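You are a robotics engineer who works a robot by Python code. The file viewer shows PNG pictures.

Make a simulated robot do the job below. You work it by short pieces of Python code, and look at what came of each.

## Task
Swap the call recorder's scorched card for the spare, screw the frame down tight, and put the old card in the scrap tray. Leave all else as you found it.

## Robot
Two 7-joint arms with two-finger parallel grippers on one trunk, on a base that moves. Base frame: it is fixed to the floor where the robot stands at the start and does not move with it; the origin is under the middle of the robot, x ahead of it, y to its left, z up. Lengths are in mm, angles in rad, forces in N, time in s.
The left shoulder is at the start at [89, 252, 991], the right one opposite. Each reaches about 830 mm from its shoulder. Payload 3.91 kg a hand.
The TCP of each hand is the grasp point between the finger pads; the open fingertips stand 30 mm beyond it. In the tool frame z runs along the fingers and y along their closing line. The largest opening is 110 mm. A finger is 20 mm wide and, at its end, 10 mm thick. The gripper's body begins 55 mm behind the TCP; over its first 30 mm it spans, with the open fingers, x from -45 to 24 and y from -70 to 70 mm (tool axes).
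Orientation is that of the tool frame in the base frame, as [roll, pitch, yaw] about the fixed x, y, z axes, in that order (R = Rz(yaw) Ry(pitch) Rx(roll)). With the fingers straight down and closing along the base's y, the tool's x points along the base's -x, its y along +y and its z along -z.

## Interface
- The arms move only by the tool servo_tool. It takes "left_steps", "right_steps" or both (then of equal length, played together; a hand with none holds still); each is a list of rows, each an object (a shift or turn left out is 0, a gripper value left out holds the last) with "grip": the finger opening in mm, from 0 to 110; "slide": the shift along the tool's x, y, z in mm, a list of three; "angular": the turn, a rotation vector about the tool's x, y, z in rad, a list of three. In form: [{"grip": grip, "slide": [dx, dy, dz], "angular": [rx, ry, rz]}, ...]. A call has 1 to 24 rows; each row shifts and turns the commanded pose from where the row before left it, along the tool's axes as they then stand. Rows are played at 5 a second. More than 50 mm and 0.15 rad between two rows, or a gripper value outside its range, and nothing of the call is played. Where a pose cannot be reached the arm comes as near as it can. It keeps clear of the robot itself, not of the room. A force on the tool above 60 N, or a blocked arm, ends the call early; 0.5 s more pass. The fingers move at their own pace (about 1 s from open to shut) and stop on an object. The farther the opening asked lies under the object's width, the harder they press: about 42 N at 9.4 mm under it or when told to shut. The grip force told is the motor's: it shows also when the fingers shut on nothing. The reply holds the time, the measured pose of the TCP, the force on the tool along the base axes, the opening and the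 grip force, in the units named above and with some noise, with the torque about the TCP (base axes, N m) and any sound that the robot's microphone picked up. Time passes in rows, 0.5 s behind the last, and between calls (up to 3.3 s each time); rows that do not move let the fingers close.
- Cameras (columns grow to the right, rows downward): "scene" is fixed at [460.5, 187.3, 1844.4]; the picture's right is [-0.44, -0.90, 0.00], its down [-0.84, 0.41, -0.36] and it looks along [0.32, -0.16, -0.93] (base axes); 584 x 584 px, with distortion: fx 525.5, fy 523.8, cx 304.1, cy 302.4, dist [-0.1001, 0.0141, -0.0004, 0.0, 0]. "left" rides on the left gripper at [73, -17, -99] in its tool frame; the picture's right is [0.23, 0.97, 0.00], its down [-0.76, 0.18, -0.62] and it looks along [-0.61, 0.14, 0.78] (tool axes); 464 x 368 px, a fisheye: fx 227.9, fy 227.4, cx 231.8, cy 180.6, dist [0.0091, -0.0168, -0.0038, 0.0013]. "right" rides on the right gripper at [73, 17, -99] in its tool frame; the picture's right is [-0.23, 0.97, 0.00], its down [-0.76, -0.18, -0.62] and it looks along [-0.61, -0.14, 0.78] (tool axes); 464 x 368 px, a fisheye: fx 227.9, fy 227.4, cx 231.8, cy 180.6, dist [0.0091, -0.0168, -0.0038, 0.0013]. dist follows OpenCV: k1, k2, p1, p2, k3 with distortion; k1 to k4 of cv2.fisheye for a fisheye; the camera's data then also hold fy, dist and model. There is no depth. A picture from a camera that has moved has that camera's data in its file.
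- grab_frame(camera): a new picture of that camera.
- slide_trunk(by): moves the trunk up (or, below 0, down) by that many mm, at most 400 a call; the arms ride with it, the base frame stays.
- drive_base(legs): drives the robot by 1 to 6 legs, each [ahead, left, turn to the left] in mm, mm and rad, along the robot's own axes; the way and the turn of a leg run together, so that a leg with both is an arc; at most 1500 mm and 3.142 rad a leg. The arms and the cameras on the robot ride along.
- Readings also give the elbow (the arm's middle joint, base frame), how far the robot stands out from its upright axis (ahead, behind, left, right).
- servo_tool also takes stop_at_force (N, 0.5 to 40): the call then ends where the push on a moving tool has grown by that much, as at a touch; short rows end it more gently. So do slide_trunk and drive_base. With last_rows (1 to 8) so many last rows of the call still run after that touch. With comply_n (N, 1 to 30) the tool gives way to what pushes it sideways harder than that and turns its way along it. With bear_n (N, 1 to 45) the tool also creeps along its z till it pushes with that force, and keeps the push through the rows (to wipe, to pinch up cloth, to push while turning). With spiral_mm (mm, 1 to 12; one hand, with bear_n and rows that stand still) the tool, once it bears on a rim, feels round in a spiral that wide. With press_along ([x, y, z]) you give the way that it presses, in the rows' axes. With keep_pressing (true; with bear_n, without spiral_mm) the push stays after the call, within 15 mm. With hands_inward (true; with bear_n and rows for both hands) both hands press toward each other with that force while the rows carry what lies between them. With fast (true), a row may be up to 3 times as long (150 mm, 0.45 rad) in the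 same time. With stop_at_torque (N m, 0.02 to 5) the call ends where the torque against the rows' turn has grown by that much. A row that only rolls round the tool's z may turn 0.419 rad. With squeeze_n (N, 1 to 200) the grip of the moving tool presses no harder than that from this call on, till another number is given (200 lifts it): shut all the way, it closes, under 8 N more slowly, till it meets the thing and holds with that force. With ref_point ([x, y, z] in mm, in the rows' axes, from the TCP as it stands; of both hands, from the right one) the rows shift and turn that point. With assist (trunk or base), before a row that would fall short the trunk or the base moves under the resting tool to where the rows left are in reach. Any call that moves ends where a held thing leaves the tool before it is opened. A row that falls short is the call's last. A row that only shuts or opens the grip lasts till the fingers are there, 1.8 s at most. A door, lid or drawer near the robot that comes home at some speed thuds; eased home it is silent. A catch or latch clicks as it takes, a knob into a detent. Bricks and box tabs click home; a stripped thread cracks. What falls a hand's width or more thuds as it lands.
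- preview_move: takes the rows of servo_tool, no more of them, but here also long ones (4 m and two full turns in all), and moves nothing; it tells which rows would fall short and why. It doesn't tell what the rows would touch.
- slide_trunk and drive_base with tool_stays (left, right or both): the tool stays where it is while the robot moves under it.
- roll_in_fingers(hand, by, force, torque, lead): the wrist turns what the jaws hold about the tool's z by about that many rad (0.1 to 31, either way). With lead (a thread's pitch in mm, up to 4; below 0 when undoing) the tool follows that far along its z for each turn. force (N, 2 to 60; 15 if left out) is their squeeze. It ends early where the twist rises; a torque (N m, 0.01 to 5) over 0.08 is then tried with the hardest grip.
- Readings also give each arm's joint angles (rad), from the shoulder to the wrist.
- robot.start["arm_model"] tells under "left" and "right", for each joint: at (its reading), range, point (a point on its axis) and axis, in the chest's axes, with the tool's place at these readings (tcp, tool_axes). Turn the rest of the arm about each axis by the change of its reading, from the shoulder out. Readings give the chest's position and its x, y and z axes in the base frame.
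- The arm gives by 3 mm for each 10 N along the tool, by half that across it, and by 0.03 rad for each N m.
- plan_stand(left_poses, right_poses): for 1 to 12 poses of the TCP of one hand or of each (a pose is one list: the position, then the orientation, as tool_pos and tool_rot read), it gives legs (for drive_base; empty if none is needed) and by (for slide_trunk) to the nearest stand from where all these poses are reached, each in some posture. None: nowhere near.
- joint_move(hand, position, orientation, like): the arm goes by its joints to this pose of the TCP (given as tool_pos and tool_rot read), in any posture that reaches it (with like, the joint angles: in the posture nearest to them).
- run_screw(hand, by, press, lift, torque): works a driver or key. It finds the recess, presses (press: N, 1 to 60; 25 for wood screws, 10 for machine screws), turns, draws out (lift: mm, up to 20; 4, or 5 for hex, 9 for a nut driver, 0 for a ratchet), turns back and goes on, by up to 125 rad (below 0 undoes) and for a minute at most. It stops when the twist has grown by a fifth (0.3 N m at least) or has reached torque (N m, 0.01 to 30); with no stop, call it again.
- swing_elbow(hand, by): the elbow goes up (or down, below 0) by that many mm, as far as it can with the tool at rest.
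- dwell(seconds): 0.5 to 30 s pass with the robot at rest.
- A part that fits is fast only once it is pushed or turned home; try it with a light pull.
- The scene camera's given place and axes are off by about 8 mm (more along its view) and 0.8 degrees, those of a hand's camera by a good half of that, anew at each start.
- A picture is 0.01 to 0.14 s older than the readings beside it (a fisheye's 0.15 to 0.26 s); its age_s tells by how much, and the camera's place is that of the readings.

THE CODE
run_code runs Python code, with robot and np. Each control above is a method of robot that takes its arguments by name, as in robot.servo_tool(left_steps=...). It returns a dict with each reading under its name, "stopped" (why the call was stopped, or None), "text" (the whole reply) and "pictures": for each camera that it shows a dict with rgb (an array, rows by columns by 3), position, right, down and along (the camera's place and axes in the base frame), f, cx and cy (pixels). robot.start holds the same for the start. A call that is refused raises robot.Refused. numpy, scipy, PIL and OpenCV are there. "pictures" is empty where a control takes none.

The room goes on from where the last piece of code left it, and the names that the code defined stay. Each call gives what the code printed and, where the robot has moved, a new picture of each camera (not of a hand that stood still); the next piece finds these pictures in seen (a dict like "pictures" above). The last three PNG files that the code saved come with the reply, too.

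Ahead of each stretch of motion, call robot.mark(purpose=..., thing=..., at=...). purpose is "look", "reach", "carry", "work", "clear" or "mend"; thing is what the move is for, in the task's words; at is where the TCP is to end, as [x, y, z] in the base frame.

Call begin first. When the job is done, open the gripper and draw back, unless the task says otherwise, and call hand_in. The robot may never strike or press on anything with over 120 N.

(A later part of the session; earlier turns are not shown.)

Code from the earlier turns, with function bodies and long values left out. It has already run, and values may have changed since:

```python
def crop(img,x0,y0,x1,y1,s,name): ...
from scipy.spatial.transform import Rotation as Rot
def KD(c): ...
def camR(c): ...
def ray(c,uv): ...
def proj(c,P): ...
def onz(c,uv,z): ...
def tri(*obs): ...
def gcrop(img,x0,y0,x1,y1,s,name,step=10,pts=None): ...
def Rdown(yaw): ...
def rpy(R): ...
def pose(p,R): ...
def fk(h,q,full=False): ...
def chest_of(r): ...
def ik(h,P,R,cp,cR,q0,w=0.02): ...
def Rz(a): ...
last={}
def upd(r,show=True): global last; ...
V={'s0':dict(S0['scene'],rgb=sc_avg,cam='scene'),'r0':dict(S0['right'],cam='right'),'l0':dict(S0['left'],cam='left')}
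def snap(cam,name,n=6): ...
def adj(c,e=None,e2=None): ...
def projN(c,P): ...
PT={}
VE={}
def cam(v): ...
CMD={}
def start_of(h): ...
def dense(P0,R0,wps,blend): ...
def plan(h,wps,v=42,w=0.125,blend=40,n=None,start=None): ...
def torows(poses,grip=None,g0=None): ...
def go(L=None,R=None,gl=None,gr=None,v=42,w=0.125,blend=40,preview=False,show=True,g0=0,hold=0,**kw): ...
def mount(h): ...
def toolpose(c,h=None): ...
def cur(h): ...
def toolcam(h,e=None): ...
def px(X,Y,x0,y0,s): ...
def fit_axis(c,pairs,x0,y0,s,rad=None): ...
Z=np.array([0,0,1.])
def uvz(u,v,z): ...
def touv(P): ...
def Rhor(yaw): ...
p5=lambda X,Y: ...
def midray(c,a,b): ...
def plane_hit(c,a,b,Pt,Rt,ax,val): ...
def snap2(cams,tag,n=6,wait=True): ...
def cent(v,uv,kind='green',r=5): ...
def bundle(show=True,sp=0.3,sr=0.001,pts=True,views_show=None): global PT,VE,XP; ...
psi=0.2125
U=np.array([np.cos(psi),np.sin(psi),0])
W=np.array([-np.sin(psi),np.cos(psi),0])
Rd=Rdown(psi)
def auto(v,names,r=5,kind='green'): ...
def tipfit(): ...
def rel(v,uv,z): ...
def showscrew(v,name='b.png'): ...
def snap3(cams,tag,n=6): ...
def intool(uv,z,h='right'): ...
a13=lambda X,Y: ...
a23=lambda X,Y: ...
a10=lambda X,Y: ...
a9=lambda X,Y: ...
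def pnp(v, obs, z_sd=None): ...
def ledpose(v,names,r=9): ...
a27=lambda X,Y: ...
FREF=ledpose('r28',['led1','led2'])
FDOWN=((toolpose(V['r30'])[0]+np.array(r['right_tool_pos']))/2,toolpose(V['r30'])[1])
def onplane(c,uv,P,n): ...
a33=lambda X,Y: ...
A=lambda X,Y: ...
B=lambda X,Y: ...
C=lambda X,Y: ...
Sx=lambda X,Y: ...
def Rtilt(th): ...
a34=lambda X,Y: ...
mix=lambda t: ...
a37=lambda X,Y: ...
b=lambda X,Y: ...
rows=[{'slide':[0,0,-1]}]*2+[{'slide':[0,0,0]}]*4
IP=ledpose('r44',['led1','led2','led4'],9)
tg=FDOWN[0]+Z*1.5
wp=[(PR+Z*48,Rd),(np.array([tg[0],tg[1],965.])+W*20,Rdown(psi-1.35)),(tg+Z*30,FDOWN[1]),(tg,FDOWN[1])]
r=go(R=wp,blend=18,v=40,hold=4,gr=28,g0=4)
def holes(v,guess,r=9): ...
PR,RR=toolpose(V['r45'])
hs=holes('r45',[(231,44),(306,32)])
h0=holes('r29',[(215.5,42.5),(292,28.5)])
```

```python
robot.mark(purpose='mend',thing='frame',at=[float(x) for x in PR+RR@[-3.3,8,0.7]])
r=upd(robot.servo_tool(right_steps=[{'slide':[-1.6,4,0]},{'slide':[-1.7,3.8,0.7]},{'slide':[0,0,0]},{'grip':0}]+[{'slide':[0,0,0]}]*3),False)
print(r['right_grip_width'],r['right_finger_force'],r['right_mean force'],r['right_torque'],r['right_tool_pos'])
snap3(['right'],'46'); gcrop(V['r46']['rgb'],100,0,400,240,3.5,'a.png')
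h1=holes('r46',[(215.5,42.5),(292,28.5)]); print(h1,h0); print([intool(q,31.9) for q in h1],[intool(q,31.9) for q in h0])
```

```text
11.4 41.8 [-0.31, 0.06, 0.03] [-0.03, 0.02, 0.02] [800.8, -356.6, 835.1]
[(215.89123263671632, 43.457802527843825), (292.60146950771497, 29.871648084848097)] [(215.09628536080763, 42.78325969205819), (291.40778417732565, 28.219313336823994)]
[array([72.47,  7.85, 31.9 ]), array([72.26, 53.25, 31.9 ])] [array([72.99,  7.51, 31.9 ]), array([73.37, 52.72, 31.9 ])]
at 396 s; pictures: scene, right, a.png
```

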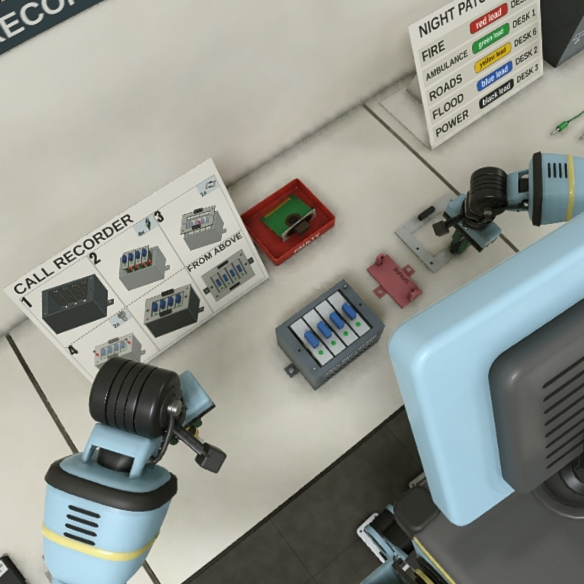

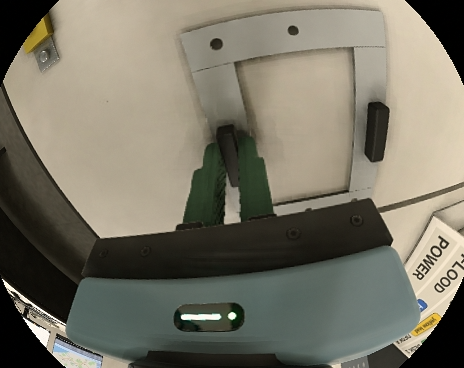

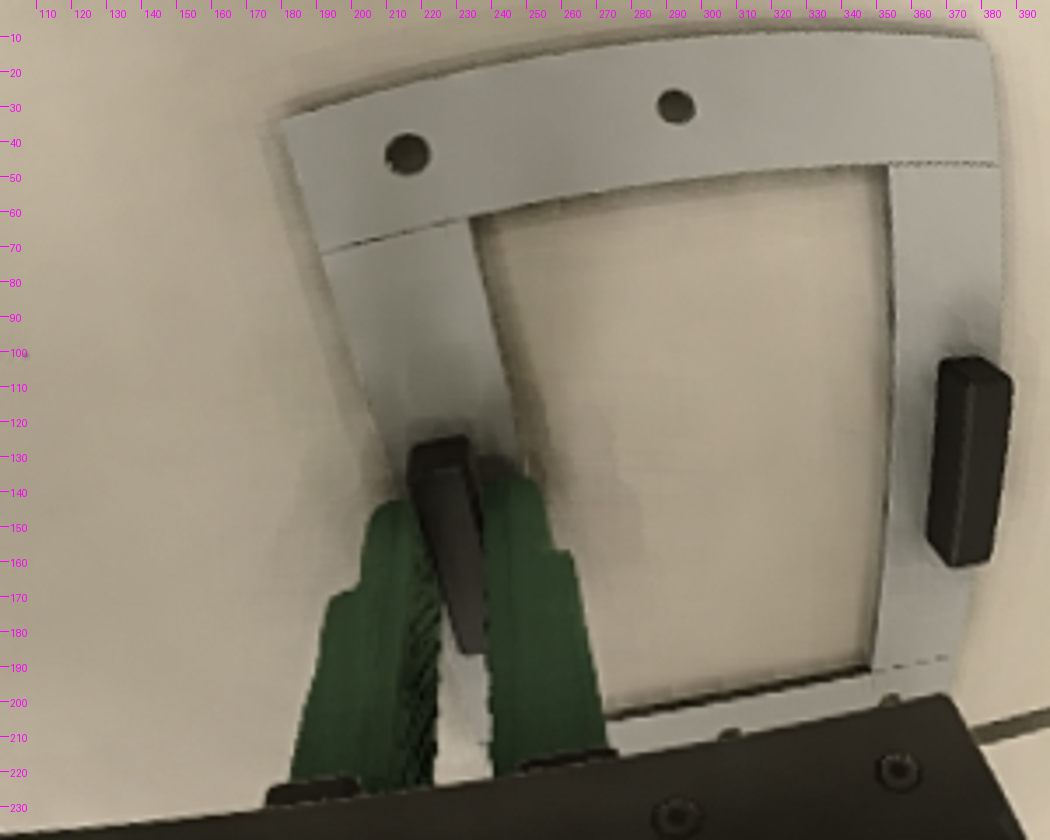

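```python
PR,RR=cur('right'); PR=(PR+np.array(r['right_tool_pos']))/2; CMD['right']=(PR,RR)
FT=FREF[0]+FREF[1]@[0.8,-0.3,0]
robot.mark(purpose='carry',thing='frame',at=[float(x) for x in FT])
wp=[(np.array([PR[0],PR[1],985.]),FREF[1]),(FT+Z*46,FREF[1]),(FT+Z*32,FREF[1])]
r=go(R=wp,blend=30,v=34)
CMD['right']=(FT+Z*32,FREF[1])
r=go(R=[(FT+Z*12,FREF[1])],v=8,hold=4)
snap3(['right','left'],'47'); gcrop(V['r47']['rgb'],100,0,400,240,3.5,'a.png')
FPz=ledpose('r47',['led1','led2','led4'],8); print(touv(FPz[0]),Rot.from_matrix(FPz[1]@FREF[1].T).as_rotvec()*1000,FPz[2])
gcrop(V['l47']['rgb'],0,30,150,150,7,'c.png')
```

```text
right n 17 pos [678.52  -7.37 967.71] err [-0.8  -0.05 -0.26] rot err mrad [-1.79  4.39 -4.4 ] F [0.2, 1.5, -2.0] T [-0.02, 0.04, 0.0] grip 11.4 42.1 q [2.124, 0.213, -1.709, 1.775, -1.466, 1.44, -0.024]
stopped: None | t 399.6 | extra: ["right joints allow a turn about the tool's z of: [3.491, -2.967]"]
right n 9 pos [678.06  -6.71 948.29] err [-1.25  0.6   0.32] rot err mrad [-0.21  2.2  -4.  ] F [-0.2, -0.5, -1.0] T [0.0, 0.05, 0.01] grip 11.4 42.4 q [2.091, 0.209, -1.735, 1.773, -1.504, 1.414, -0.021]
stopped: None | t 401.4 | extra: ['left_mean force: [0.26, 0.05, -0.86]', 'right_mean force: [0.11, 0.2, -1.26]', "right joints allow a turn about the tool's z of: [2.967, -2.967]"]
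[426.28   8.97 948.84] [-0.29  2.11 -2.69] [-0.34 -0.   -0.12  0.1   0.6  -0.08]
at 401 s; pictures: scene, right, a.png, c.png
```

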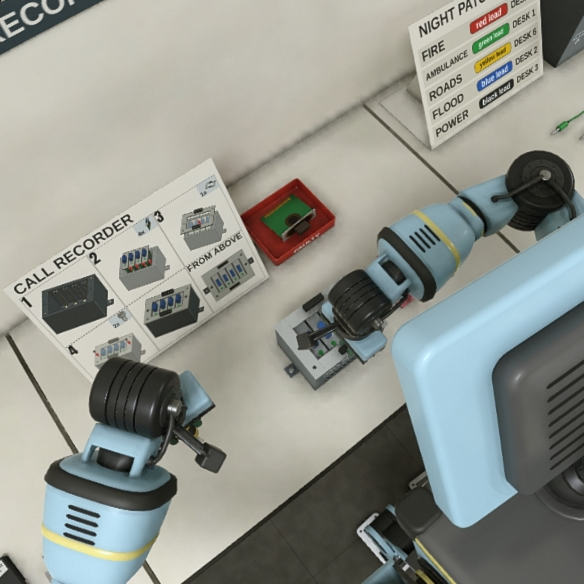

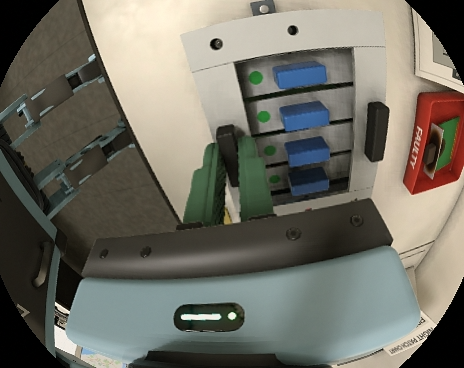

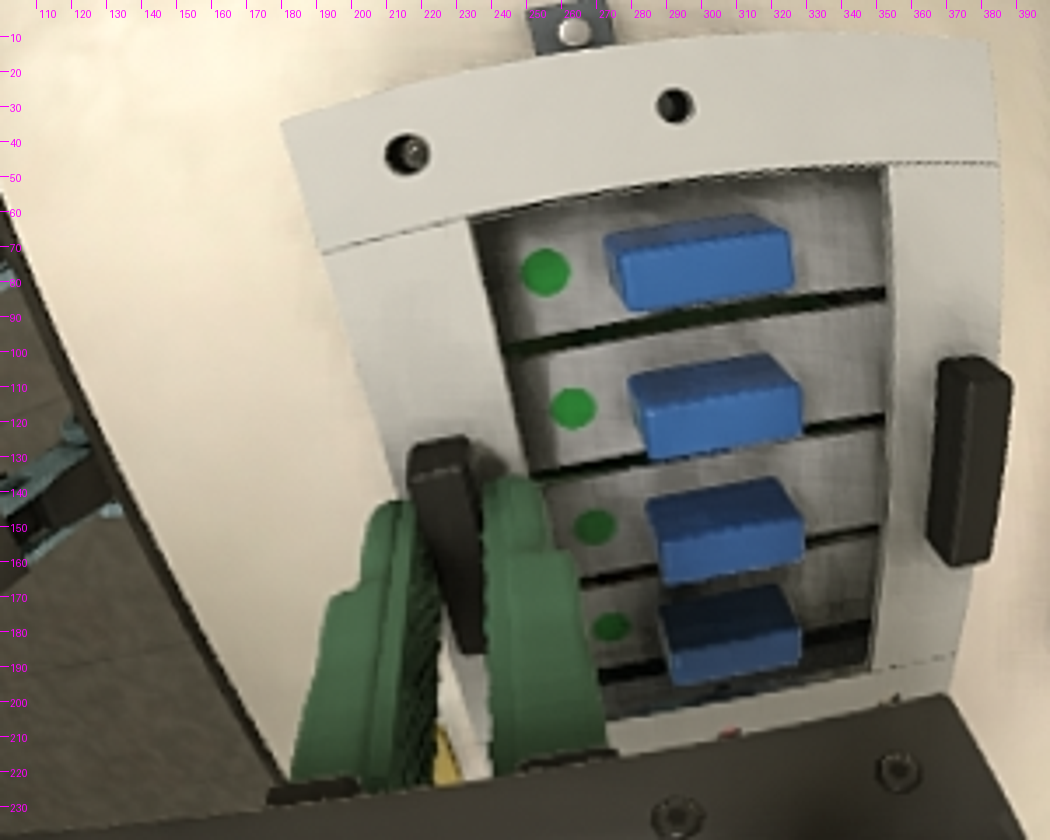

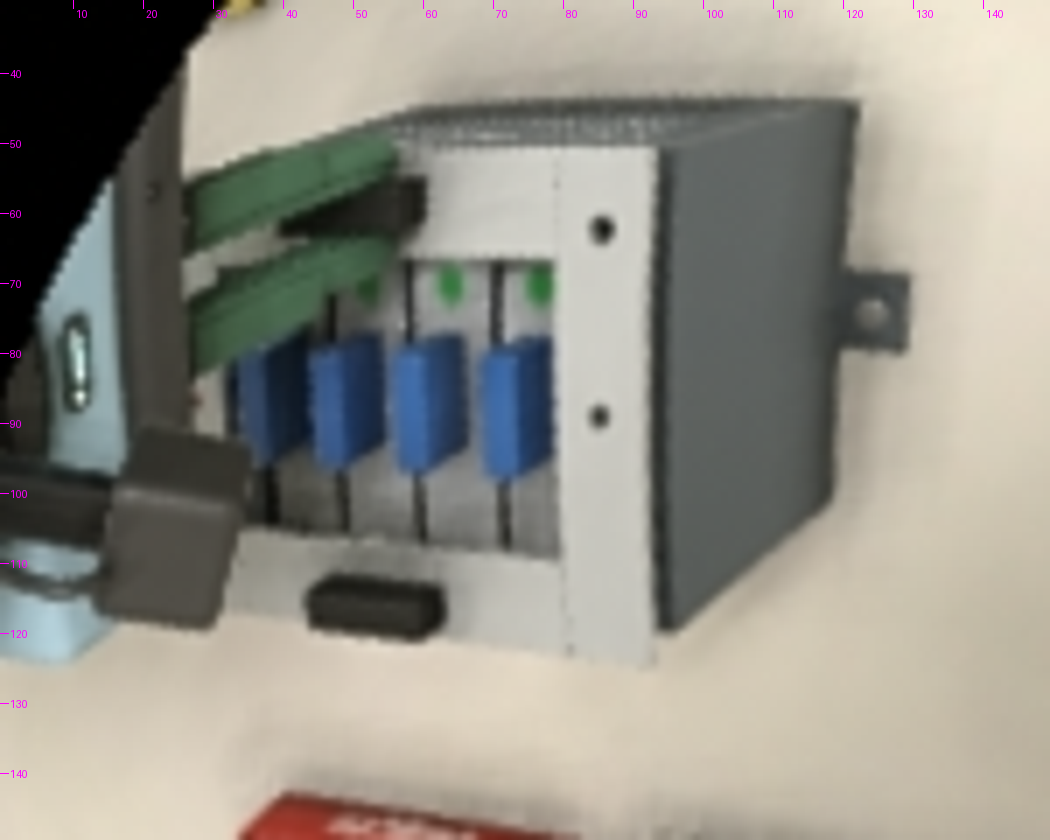

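```python
ledpose('r28',['led1','led2','led4'],8)
ref=[(406,150),(673,100),(467,214),(884,157),(873,666),(996,157),(320,249)]
now=[(407.5,154),(675,105.5),(469,219),(887,163),(872,670),(998,161),(321,253)]
X0=np.array([touv(onz(cam('r28'),a27(*q),904)) for q in ref])
zt=904+(FPz[0][2]-FREF[0][2])
X1=np.array([touv(onz(cam('r47'),a27(*q),zt)) for q in now]); print(X0[:,:2]); print((X1-X0)[:,:2])
c0=np.array([427,7.]); A_=[];b_=[]
for p,q in zip(X0[:,:2],X1[:,:2]):
    A_+= [[1,0,-(p[1]-c0[1])],[0,1,p[0]-c0[0]]]; b_+=list(q-p)
s=np.linalg.lstsq(np.array(A_),np.array(b_),rcond=None)[0]; print('offset u,v, yaw mrad',s[:2],s[2]*1000)
for n,p in [('pinL',(435.2,80.2)),('pinR',(525.2,-67.9))]: print(n,s[0]-s[2]*(p[1]-c0[1]),s[1]+s[2]*(p[0]-c0[0]))
gcrop(V['r47']['rgb'],200,15,310,60,10,'a.png',step=5,pts=projN(cam('r47'),[uvz(435.2,80.2,906),uvz(480.2,80.1,900)]))
```

```text
[[435.39  80.12]
 [480.25  80.39]
 [442.45  66.73]
 [518.17  67.43]
 [518.92 -54.16]
 [543.76  67.54]
 [416.7   67.14]]
[[-0.98  1.2 ]
 [-0.65  0.69]
 [-0.96  0.89]
 [-0.23  0.26]
 [-1.58 -0.42]
 [-0.24  0.49]
 [-1.27  1.23]]
offset u,v, yaw mrad [-1.22  1.04] -8.081864964335717
pinL -0.6284975021254372 0.9759129328693044
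pinR -1.825421703343557 0.24854508607908943
at 401 s; pictures: a.png
```

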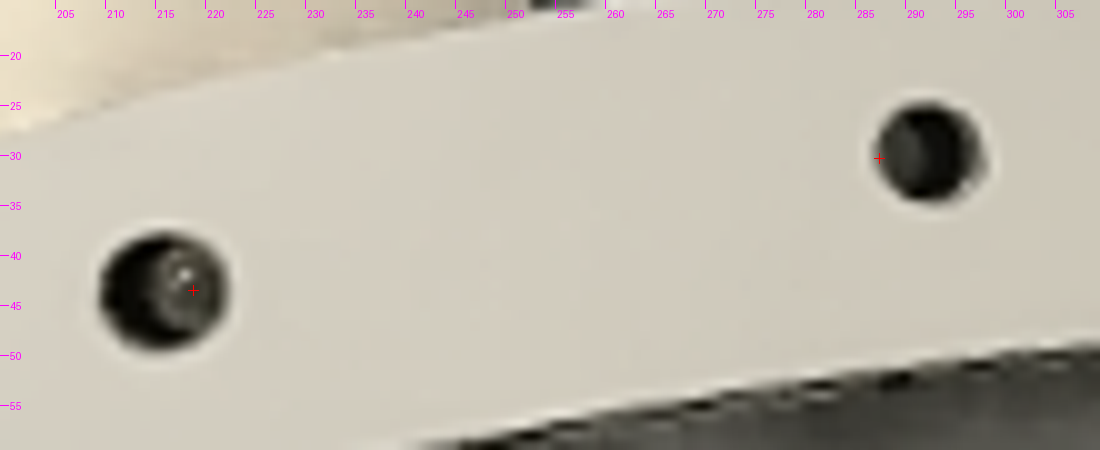

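```python
dt=FPz[1].T@(U*1.2-W*1.0)
rows=[{'slide':[float(dt[0]),float(dt[1]),1.5],'angular':[0,0,-0.008]},{'slide':[0,0,1.5]}]+[{'slide':[0,0,1.2]}]*12
r=upd(robot.servo_tool(right_steps=rows,stop_at_force=5),False); print(r['stopped'],r['right_tool_pos'],r['right_wrist_force'],r['right_torque'],[l for l in r['text'].split('\n') if 'heard' in l])
snap2(['right','left'],'48'); gcrop(V['r48']['rgb'],100,0,400,240,3.5,'a.png')
FPz=ledpose('r48',['led1','led2','led4'],8); print(touv(FPz[0]),Rot.from_matrix(FPz[1]@FREF[1].T).as_rotvec()*1000,last['right_mean force'])
gcrop(V['l48']['rgb'],0,30,150,150,7,'c.png')
```

```text
stopped in row 14 (right hand): the force on the tool changed by as much as was asked; the commanded pose now lies on the row's line, as far along as the tool got [679.6, -7.0, 936.2] [0.5, 0.4, 1.1] [0.13, 0.07, -0.03] []
[427.47   7.75 934.88] [ 1.33 -0.92  6.82] [-0.04, -0.33, 0.45]
at 405 s; pictures: scene, right, a.png, c.png
```

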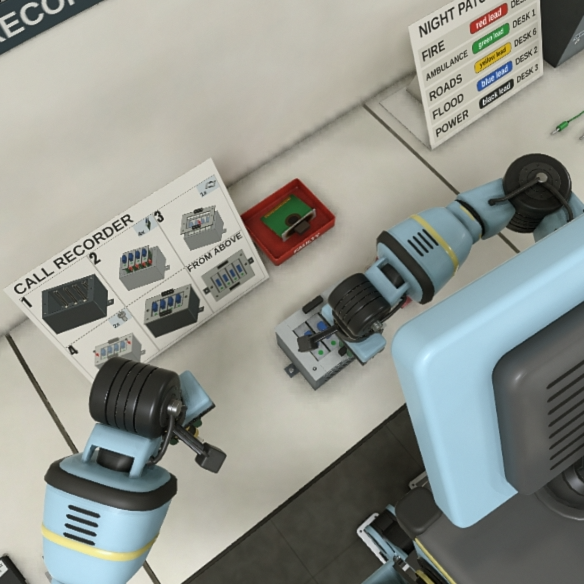

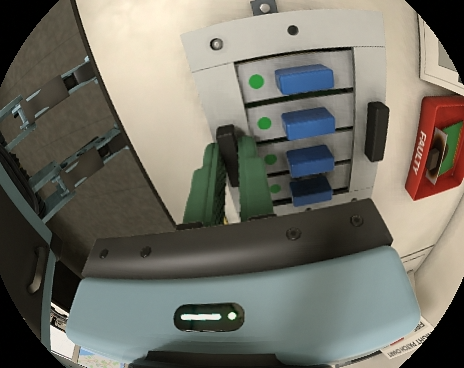

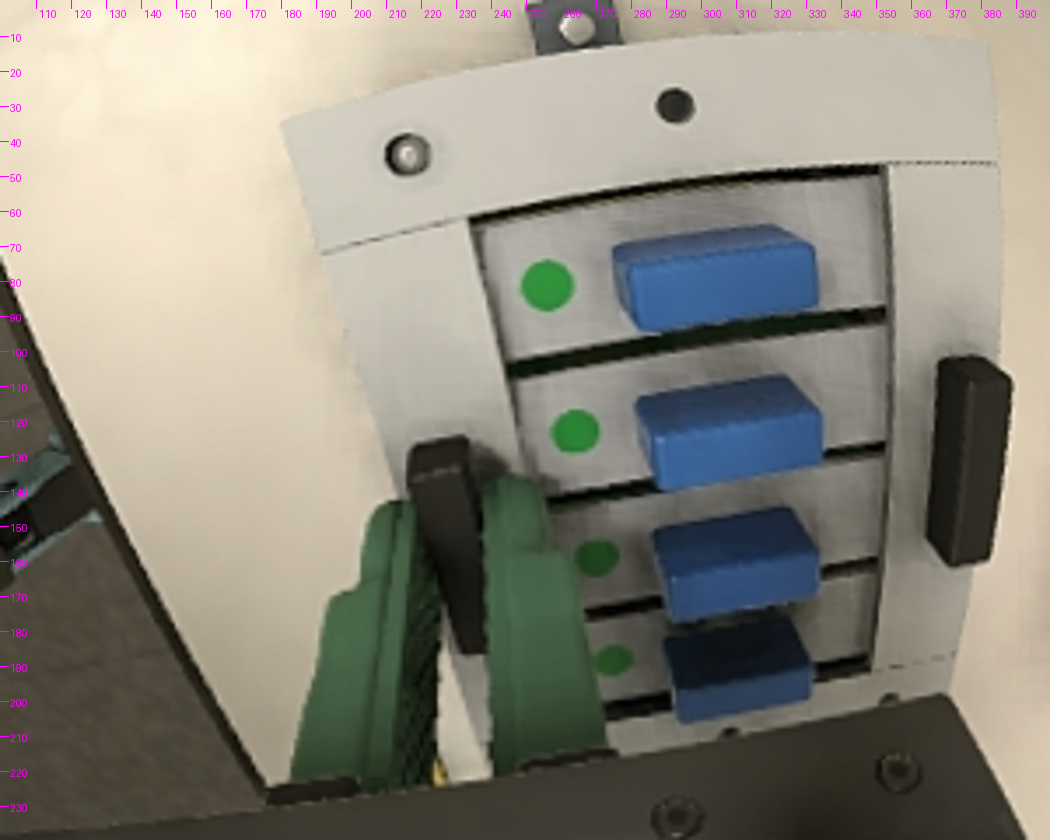

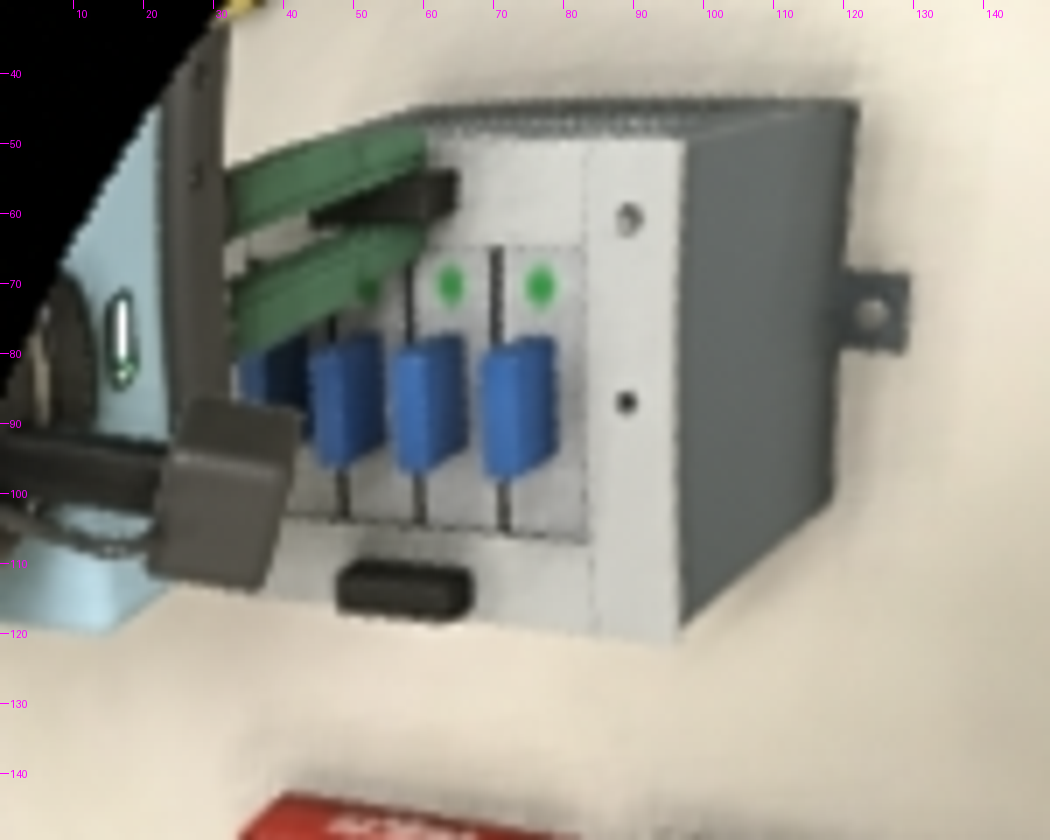

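```python
robot.mark(purpose='clear',thing='frame',at=[float(x) for x in FPz[0]+Z*45])
r=upd(robot.servo_tool(right_steps=[{'grip':26}]),False)
CMD['right']=(FPz[0]+Z*0.5,FPz[1]); PR=FPz[0]
tg=PT['holeL']+Z*46
wp=[(PR+Z*25,FPz[1]),(PR+Z*44-W*10,Rdown(psi-1.5)),(np.array([tg[0],tg[1],965.]),Rdown(psi-0.15)),(tg,Rd)]
for P_,R_ in plan('right',wp,blend=15,v=32): print(touv(P_+R_@[0,0,30]))
robot.mark(purpose='reach',thing='frame screw (left)',at=[float(tg[0]),float(tg[1]),839.5])
r=go(R=wp,blend=15,v=32,hold=4,gr=18,g0=4)
snap3(['right'],'49'); showscrew('r49'); gcrop(V['r49']['rgb'],150,110,270,175,9,'a.png',step=5)
```

```text
[427.45   7.73 905.38]
[427.45   7.73 917.41]
[427.46   2.15 940.5 ]
[423.09 -13.47 947.89]
[417.26 -28.54 946.77]
[411.4  -43.6  945.56]
[405.55 -58.66 944.35]
[399.7  -73.71 943.15]
[393.85 -88.77 941.94]
[ 388.   -103.83  940.73]
[ 382.15 -118.89  939.52]
[ 376.3  -133.95  938.31]
[ 370.45 -149.    937.1 ]
[ 364.61 -164.03  935.74]
[ 360.26 -175.23  920.19]
[ 360.26 -175.24  890.11]
[ 360.26 -175.24  860.03]
[ 360.26 -175.24  835.96]
[ 360.26 -175.24  823.93]
right n 22 pos [ 653.95 -200.84  853.  ] err [ 1.04 -0.32 -0.92] rot err mrad [-0.43  9.35 -2.92] F [-0.4, 0.1, 0.4] T [-0.02, 0.02, 0.02] grip 18.3 0.0 q [1.906, 0.785, -1.881, 2.236, -1.852, 1.319, -1.649]
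stopped: None | t 410.4 | extra: ['left_mean force: [-0.29, -0.06, -1.09]', 'right_mean force: [0.4, 0.13, -0.15]', "right joints allow a turn about the tool's z of: [4.712, -1.396]"]
[ 653.95 -200.84  853.  ] [ 3.14 -0.01 -2.93] [0.4, 0.13, -0.15] 18.3
at 410 s; pictures: scene, right, b.png, a.png
```

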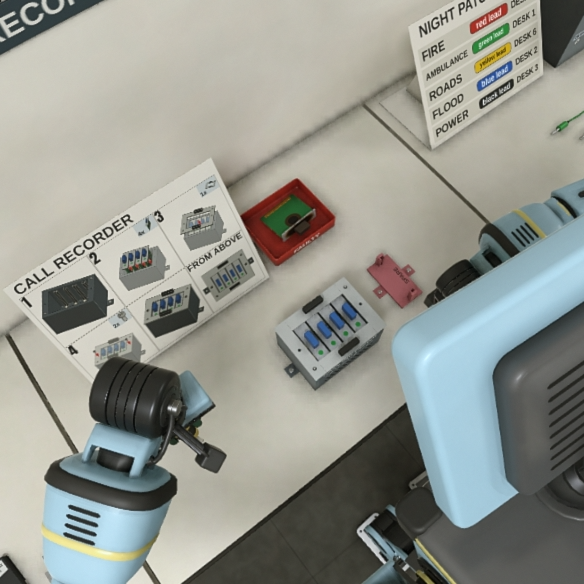

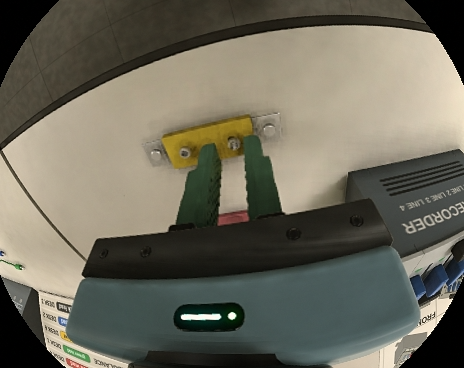

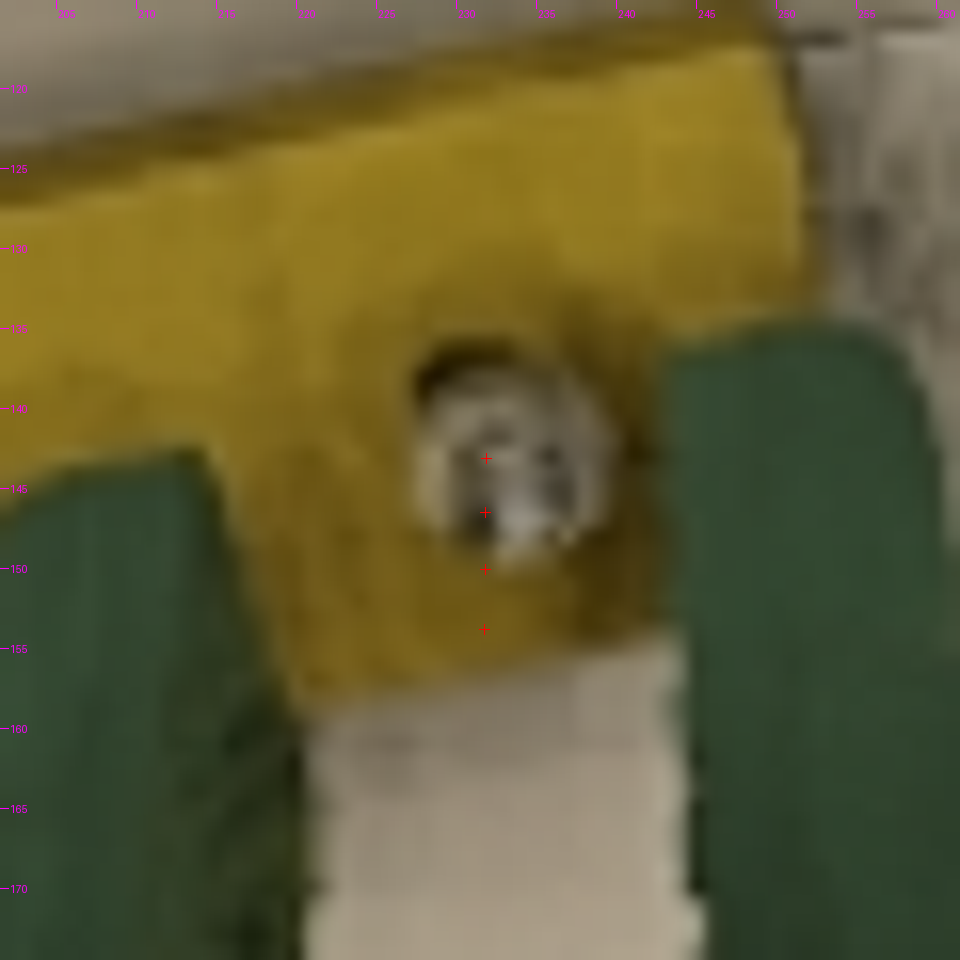

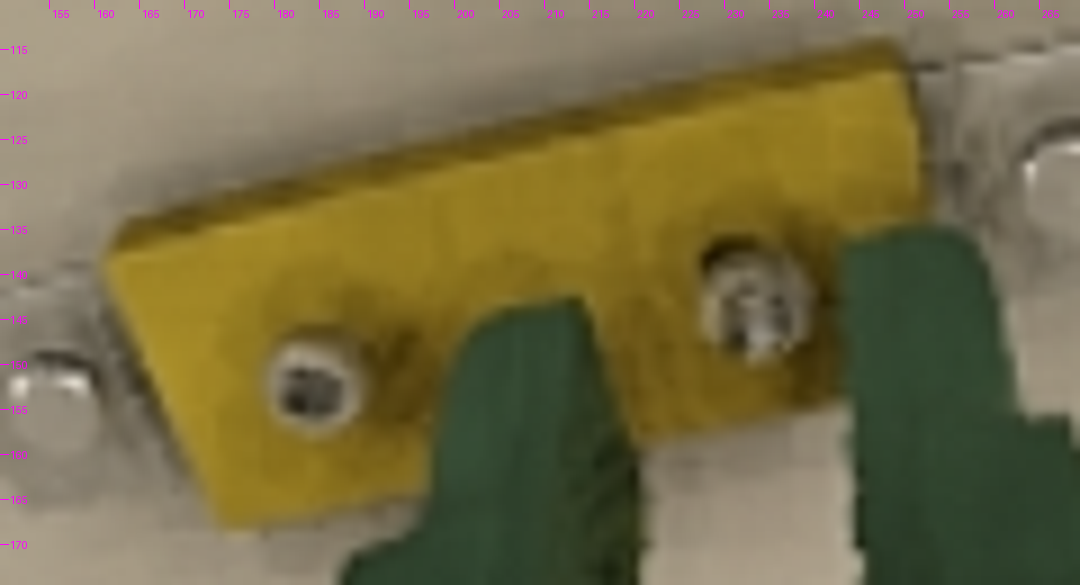

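```python
print('hole',intool((231.4,138.8),45)); 
for z in (39,40,41,42): print('head',intool((233.4,143.9),z))
print('holeR',intool((231.4,138.8),45)+[0,-35.8,0]); 
for z in (39,40,41,42): print('headR',intool((184.2,152.7),z))
gcrop(V['r49']['rgb'],222,130,246,154,36,'a.png',step=2); gcrop(V['r49']['rgb'],172,140,196,164,36,'b.png',step=2)
```

```text
hole [ 1.05 -0.16 45.  ]
head [-0.33  1.06 39.  ]
head [-0.88  0.93 40.  ]
head [-1.42  0.8  41.  ]
head [-1.97  0.68 42.  ]
holeR [  1.05 -35.96  45.  ]
headR [  1.19 -37.04  39.  ]
headR [  0.66 -37.43  40.  ]
headR [  0.12 -37.82  41.  ]
headR [ -0.42 -38.2   42.  ]
at 410 s; pictures: a.png, b.png
```

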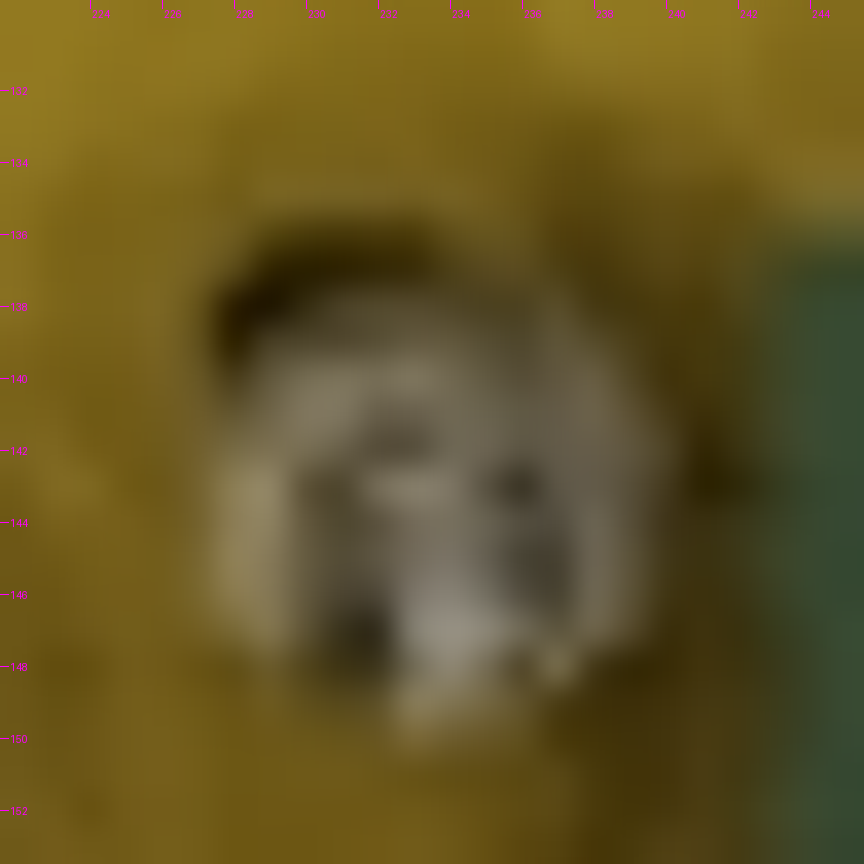

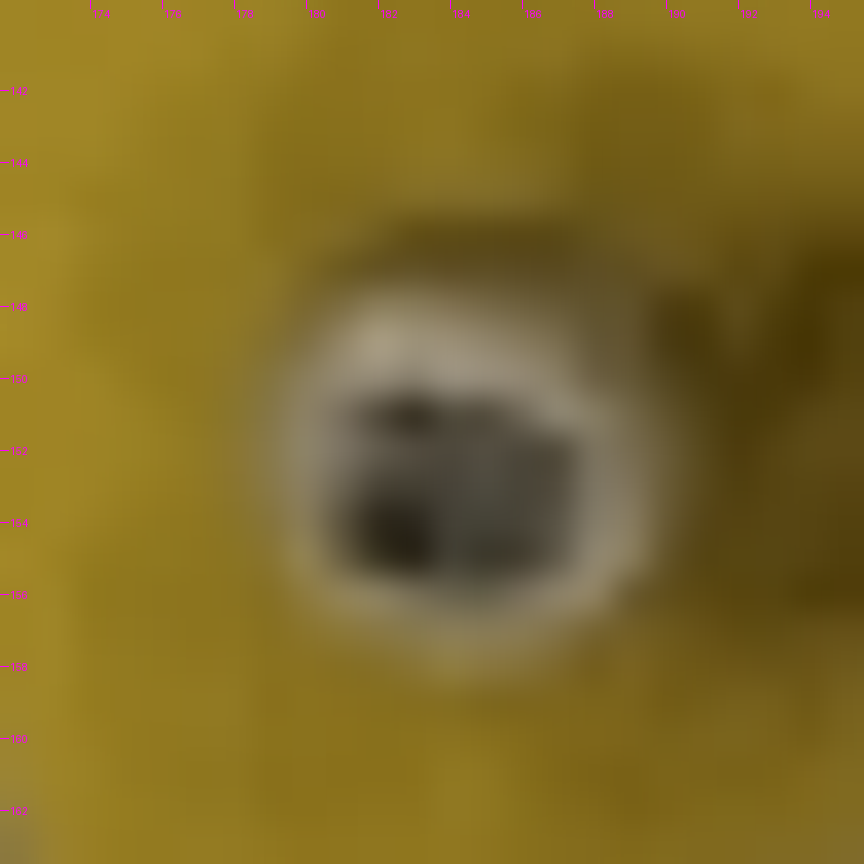

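```python
PR,RR=toolpose(V['r49']); CMD['right']=(PR,RR)
X=PR+RR@[1.05+0.2,-0.16+0.3-0.1,45]; tg=np.array([X[0],X[1],PR[2]-13.2]); R1=Rdown(psi-1.0)
r=go(R=[(tg+Z*5,R1),(tg,R1)],v=5,blend=2,hold=3,stop_at_force=4)
snap3(['right'],'50'); showscrew('r50')
```

```text
right n 14 pos [ 651.23 -200.17  839.6 ] err [-1.07  0.91 -0.21] rot err mrad [-1.11  1.85  5.88] F [0.0, 0.8, -0.3] T [0.0, -0.01, 0.01] grip 18.3 0.0 q [1.805, 0.792, -1.815, 2.231, -1.918, 1.36, -0.663]
stopped: None | t 413.4 | extra: ['left_mean force: [-0.11, 0.17, -1.0]', 'right_mean force: [-0.1, -0.16, -0.23]', "right joints allow a turn about the tool's z of: [4.014, -2.443]"]
[ 651.23 -200.17  839.6 ] [-3.14 -0.    2.36] [-0.1, -0.16, -0.23] 18.3
at 413 s; pictures: scene, right, b.png
```

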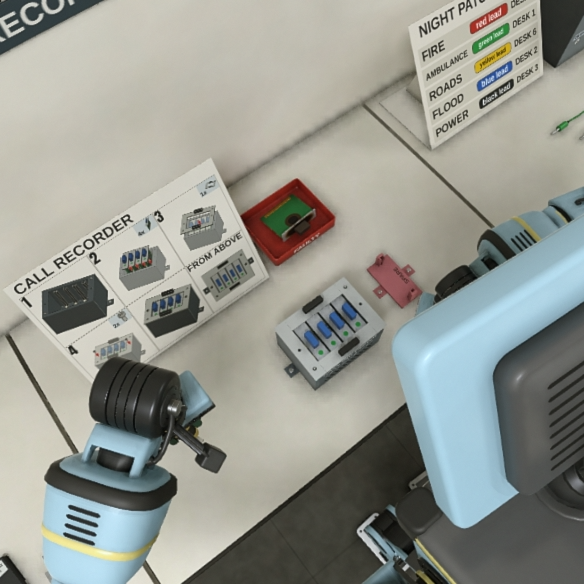

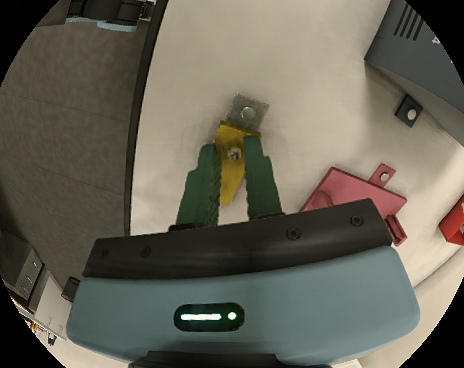

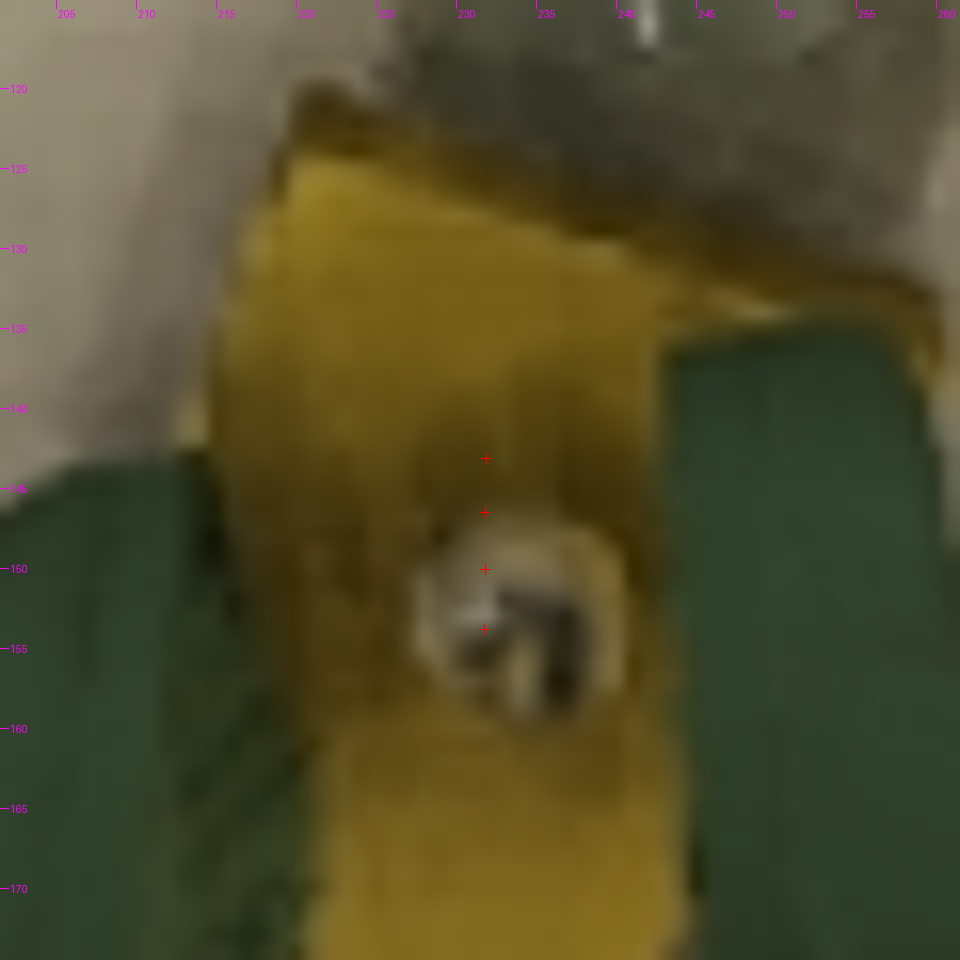

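```python
c49=intool((250,117.2),45); off=intool((231.4,138.8),45)-c49
P50,R50=toolpose(V['r50']); R49=toolpose(V['r49'])[1]
hole=intool((219.3,123.8),31.7)+R50.T@R49@off; print('hole',hole,'head',intool((233.9,153.2),27.5))
r=upd(robot.servo_tool(right_steps=[{'grip':0}]+[{'slide':[0,0,0]}]*3,squeeze_n=25),False); print(r['right_grip_width'],r['right_finger_force'],r['right_mean force'])
snap3(['right'],'51'); showscrew('r51')
```

```text
hole [-1.24 -0.99 31.84] head [-1.33  1.17 27.5 ]
7.7 29.4 [-0.01, 0.22, -0.04]
[ 651.32 -200.19  839.61] [-3.14 -0.    2.36] [-0.01, 0.22, -0.04] 7.7
at 415 s; pictures: scene, right, b.png
```

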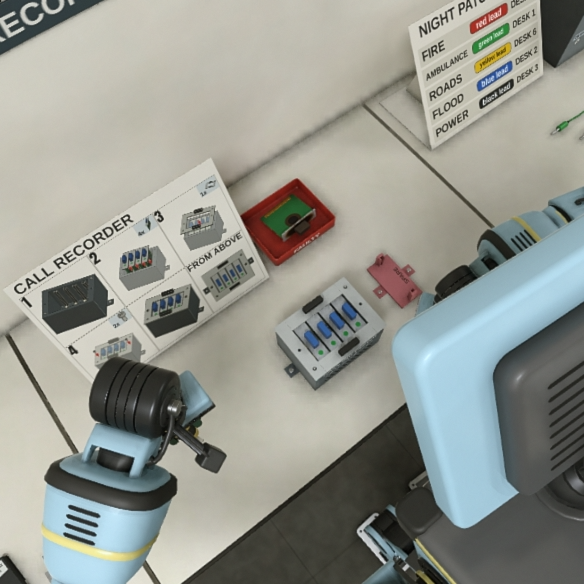

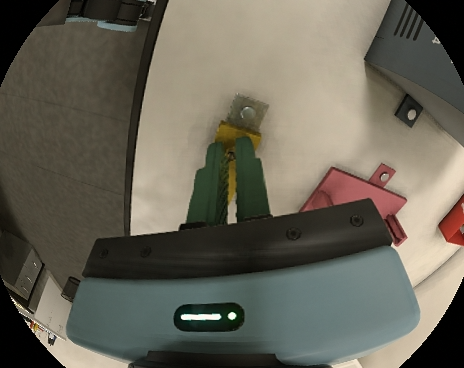

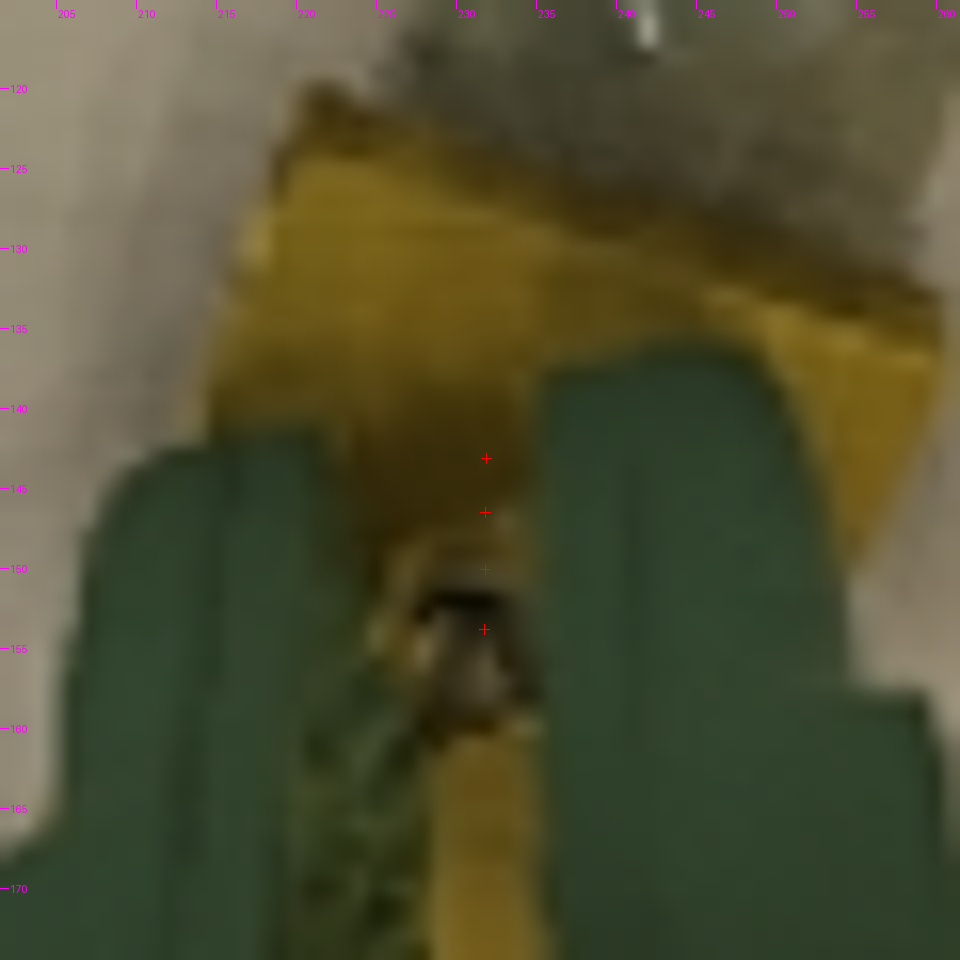

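```python
PR=(P50+np.array(last['right_tool_pos']))/2; CMD['right']=(PR,R50)
holeFL=uvz(480.25,80.25,904); holeFR=uvz(480.4,-67.6,904)
tg=holeFL+Z*44.5-R1@[-1.3,-0.6,0]
wp=[(np.array([PR[0],PR[1],985.]),R1),(tg+Z*30,R1),(tg+Z*16,R1)]
robot.mark(purpose='carry',thing='frame screw (left)',at=[float(tg[0]),float(tg[1]),939])
ps=plan('right',wp,v=36,blend=25); ps+= [(tg+Z*z,R1) for z in (11,6,2,0,0,0,0,0)]
rows=torows(ps); print(len(rows))
r=upd(robot.servo_tool(right_steps=rows[:24]),False)
if len(rows)>24: r=upd(robot.servo_tool(right_steps=rows[24:]),False)
CMD.pop('right'); print(r['stopped'],r['right_tool_pos'],r['right_grip_width'])
snap3(['right','left'],'52'); showscrew('r52'); gcrop(V['l52']['rgb'],60,60,120,120,15,'a.png',step=5)
```

```text
22
None [715.2, 74.9, 951.8] 7.8
[716.23  76.17 949.99] [ 3.14 -0.    2.35] [0.11, 0.13, 0.25] 7.8
at 419 s; pictures: scene, right, b.png, a.png
```

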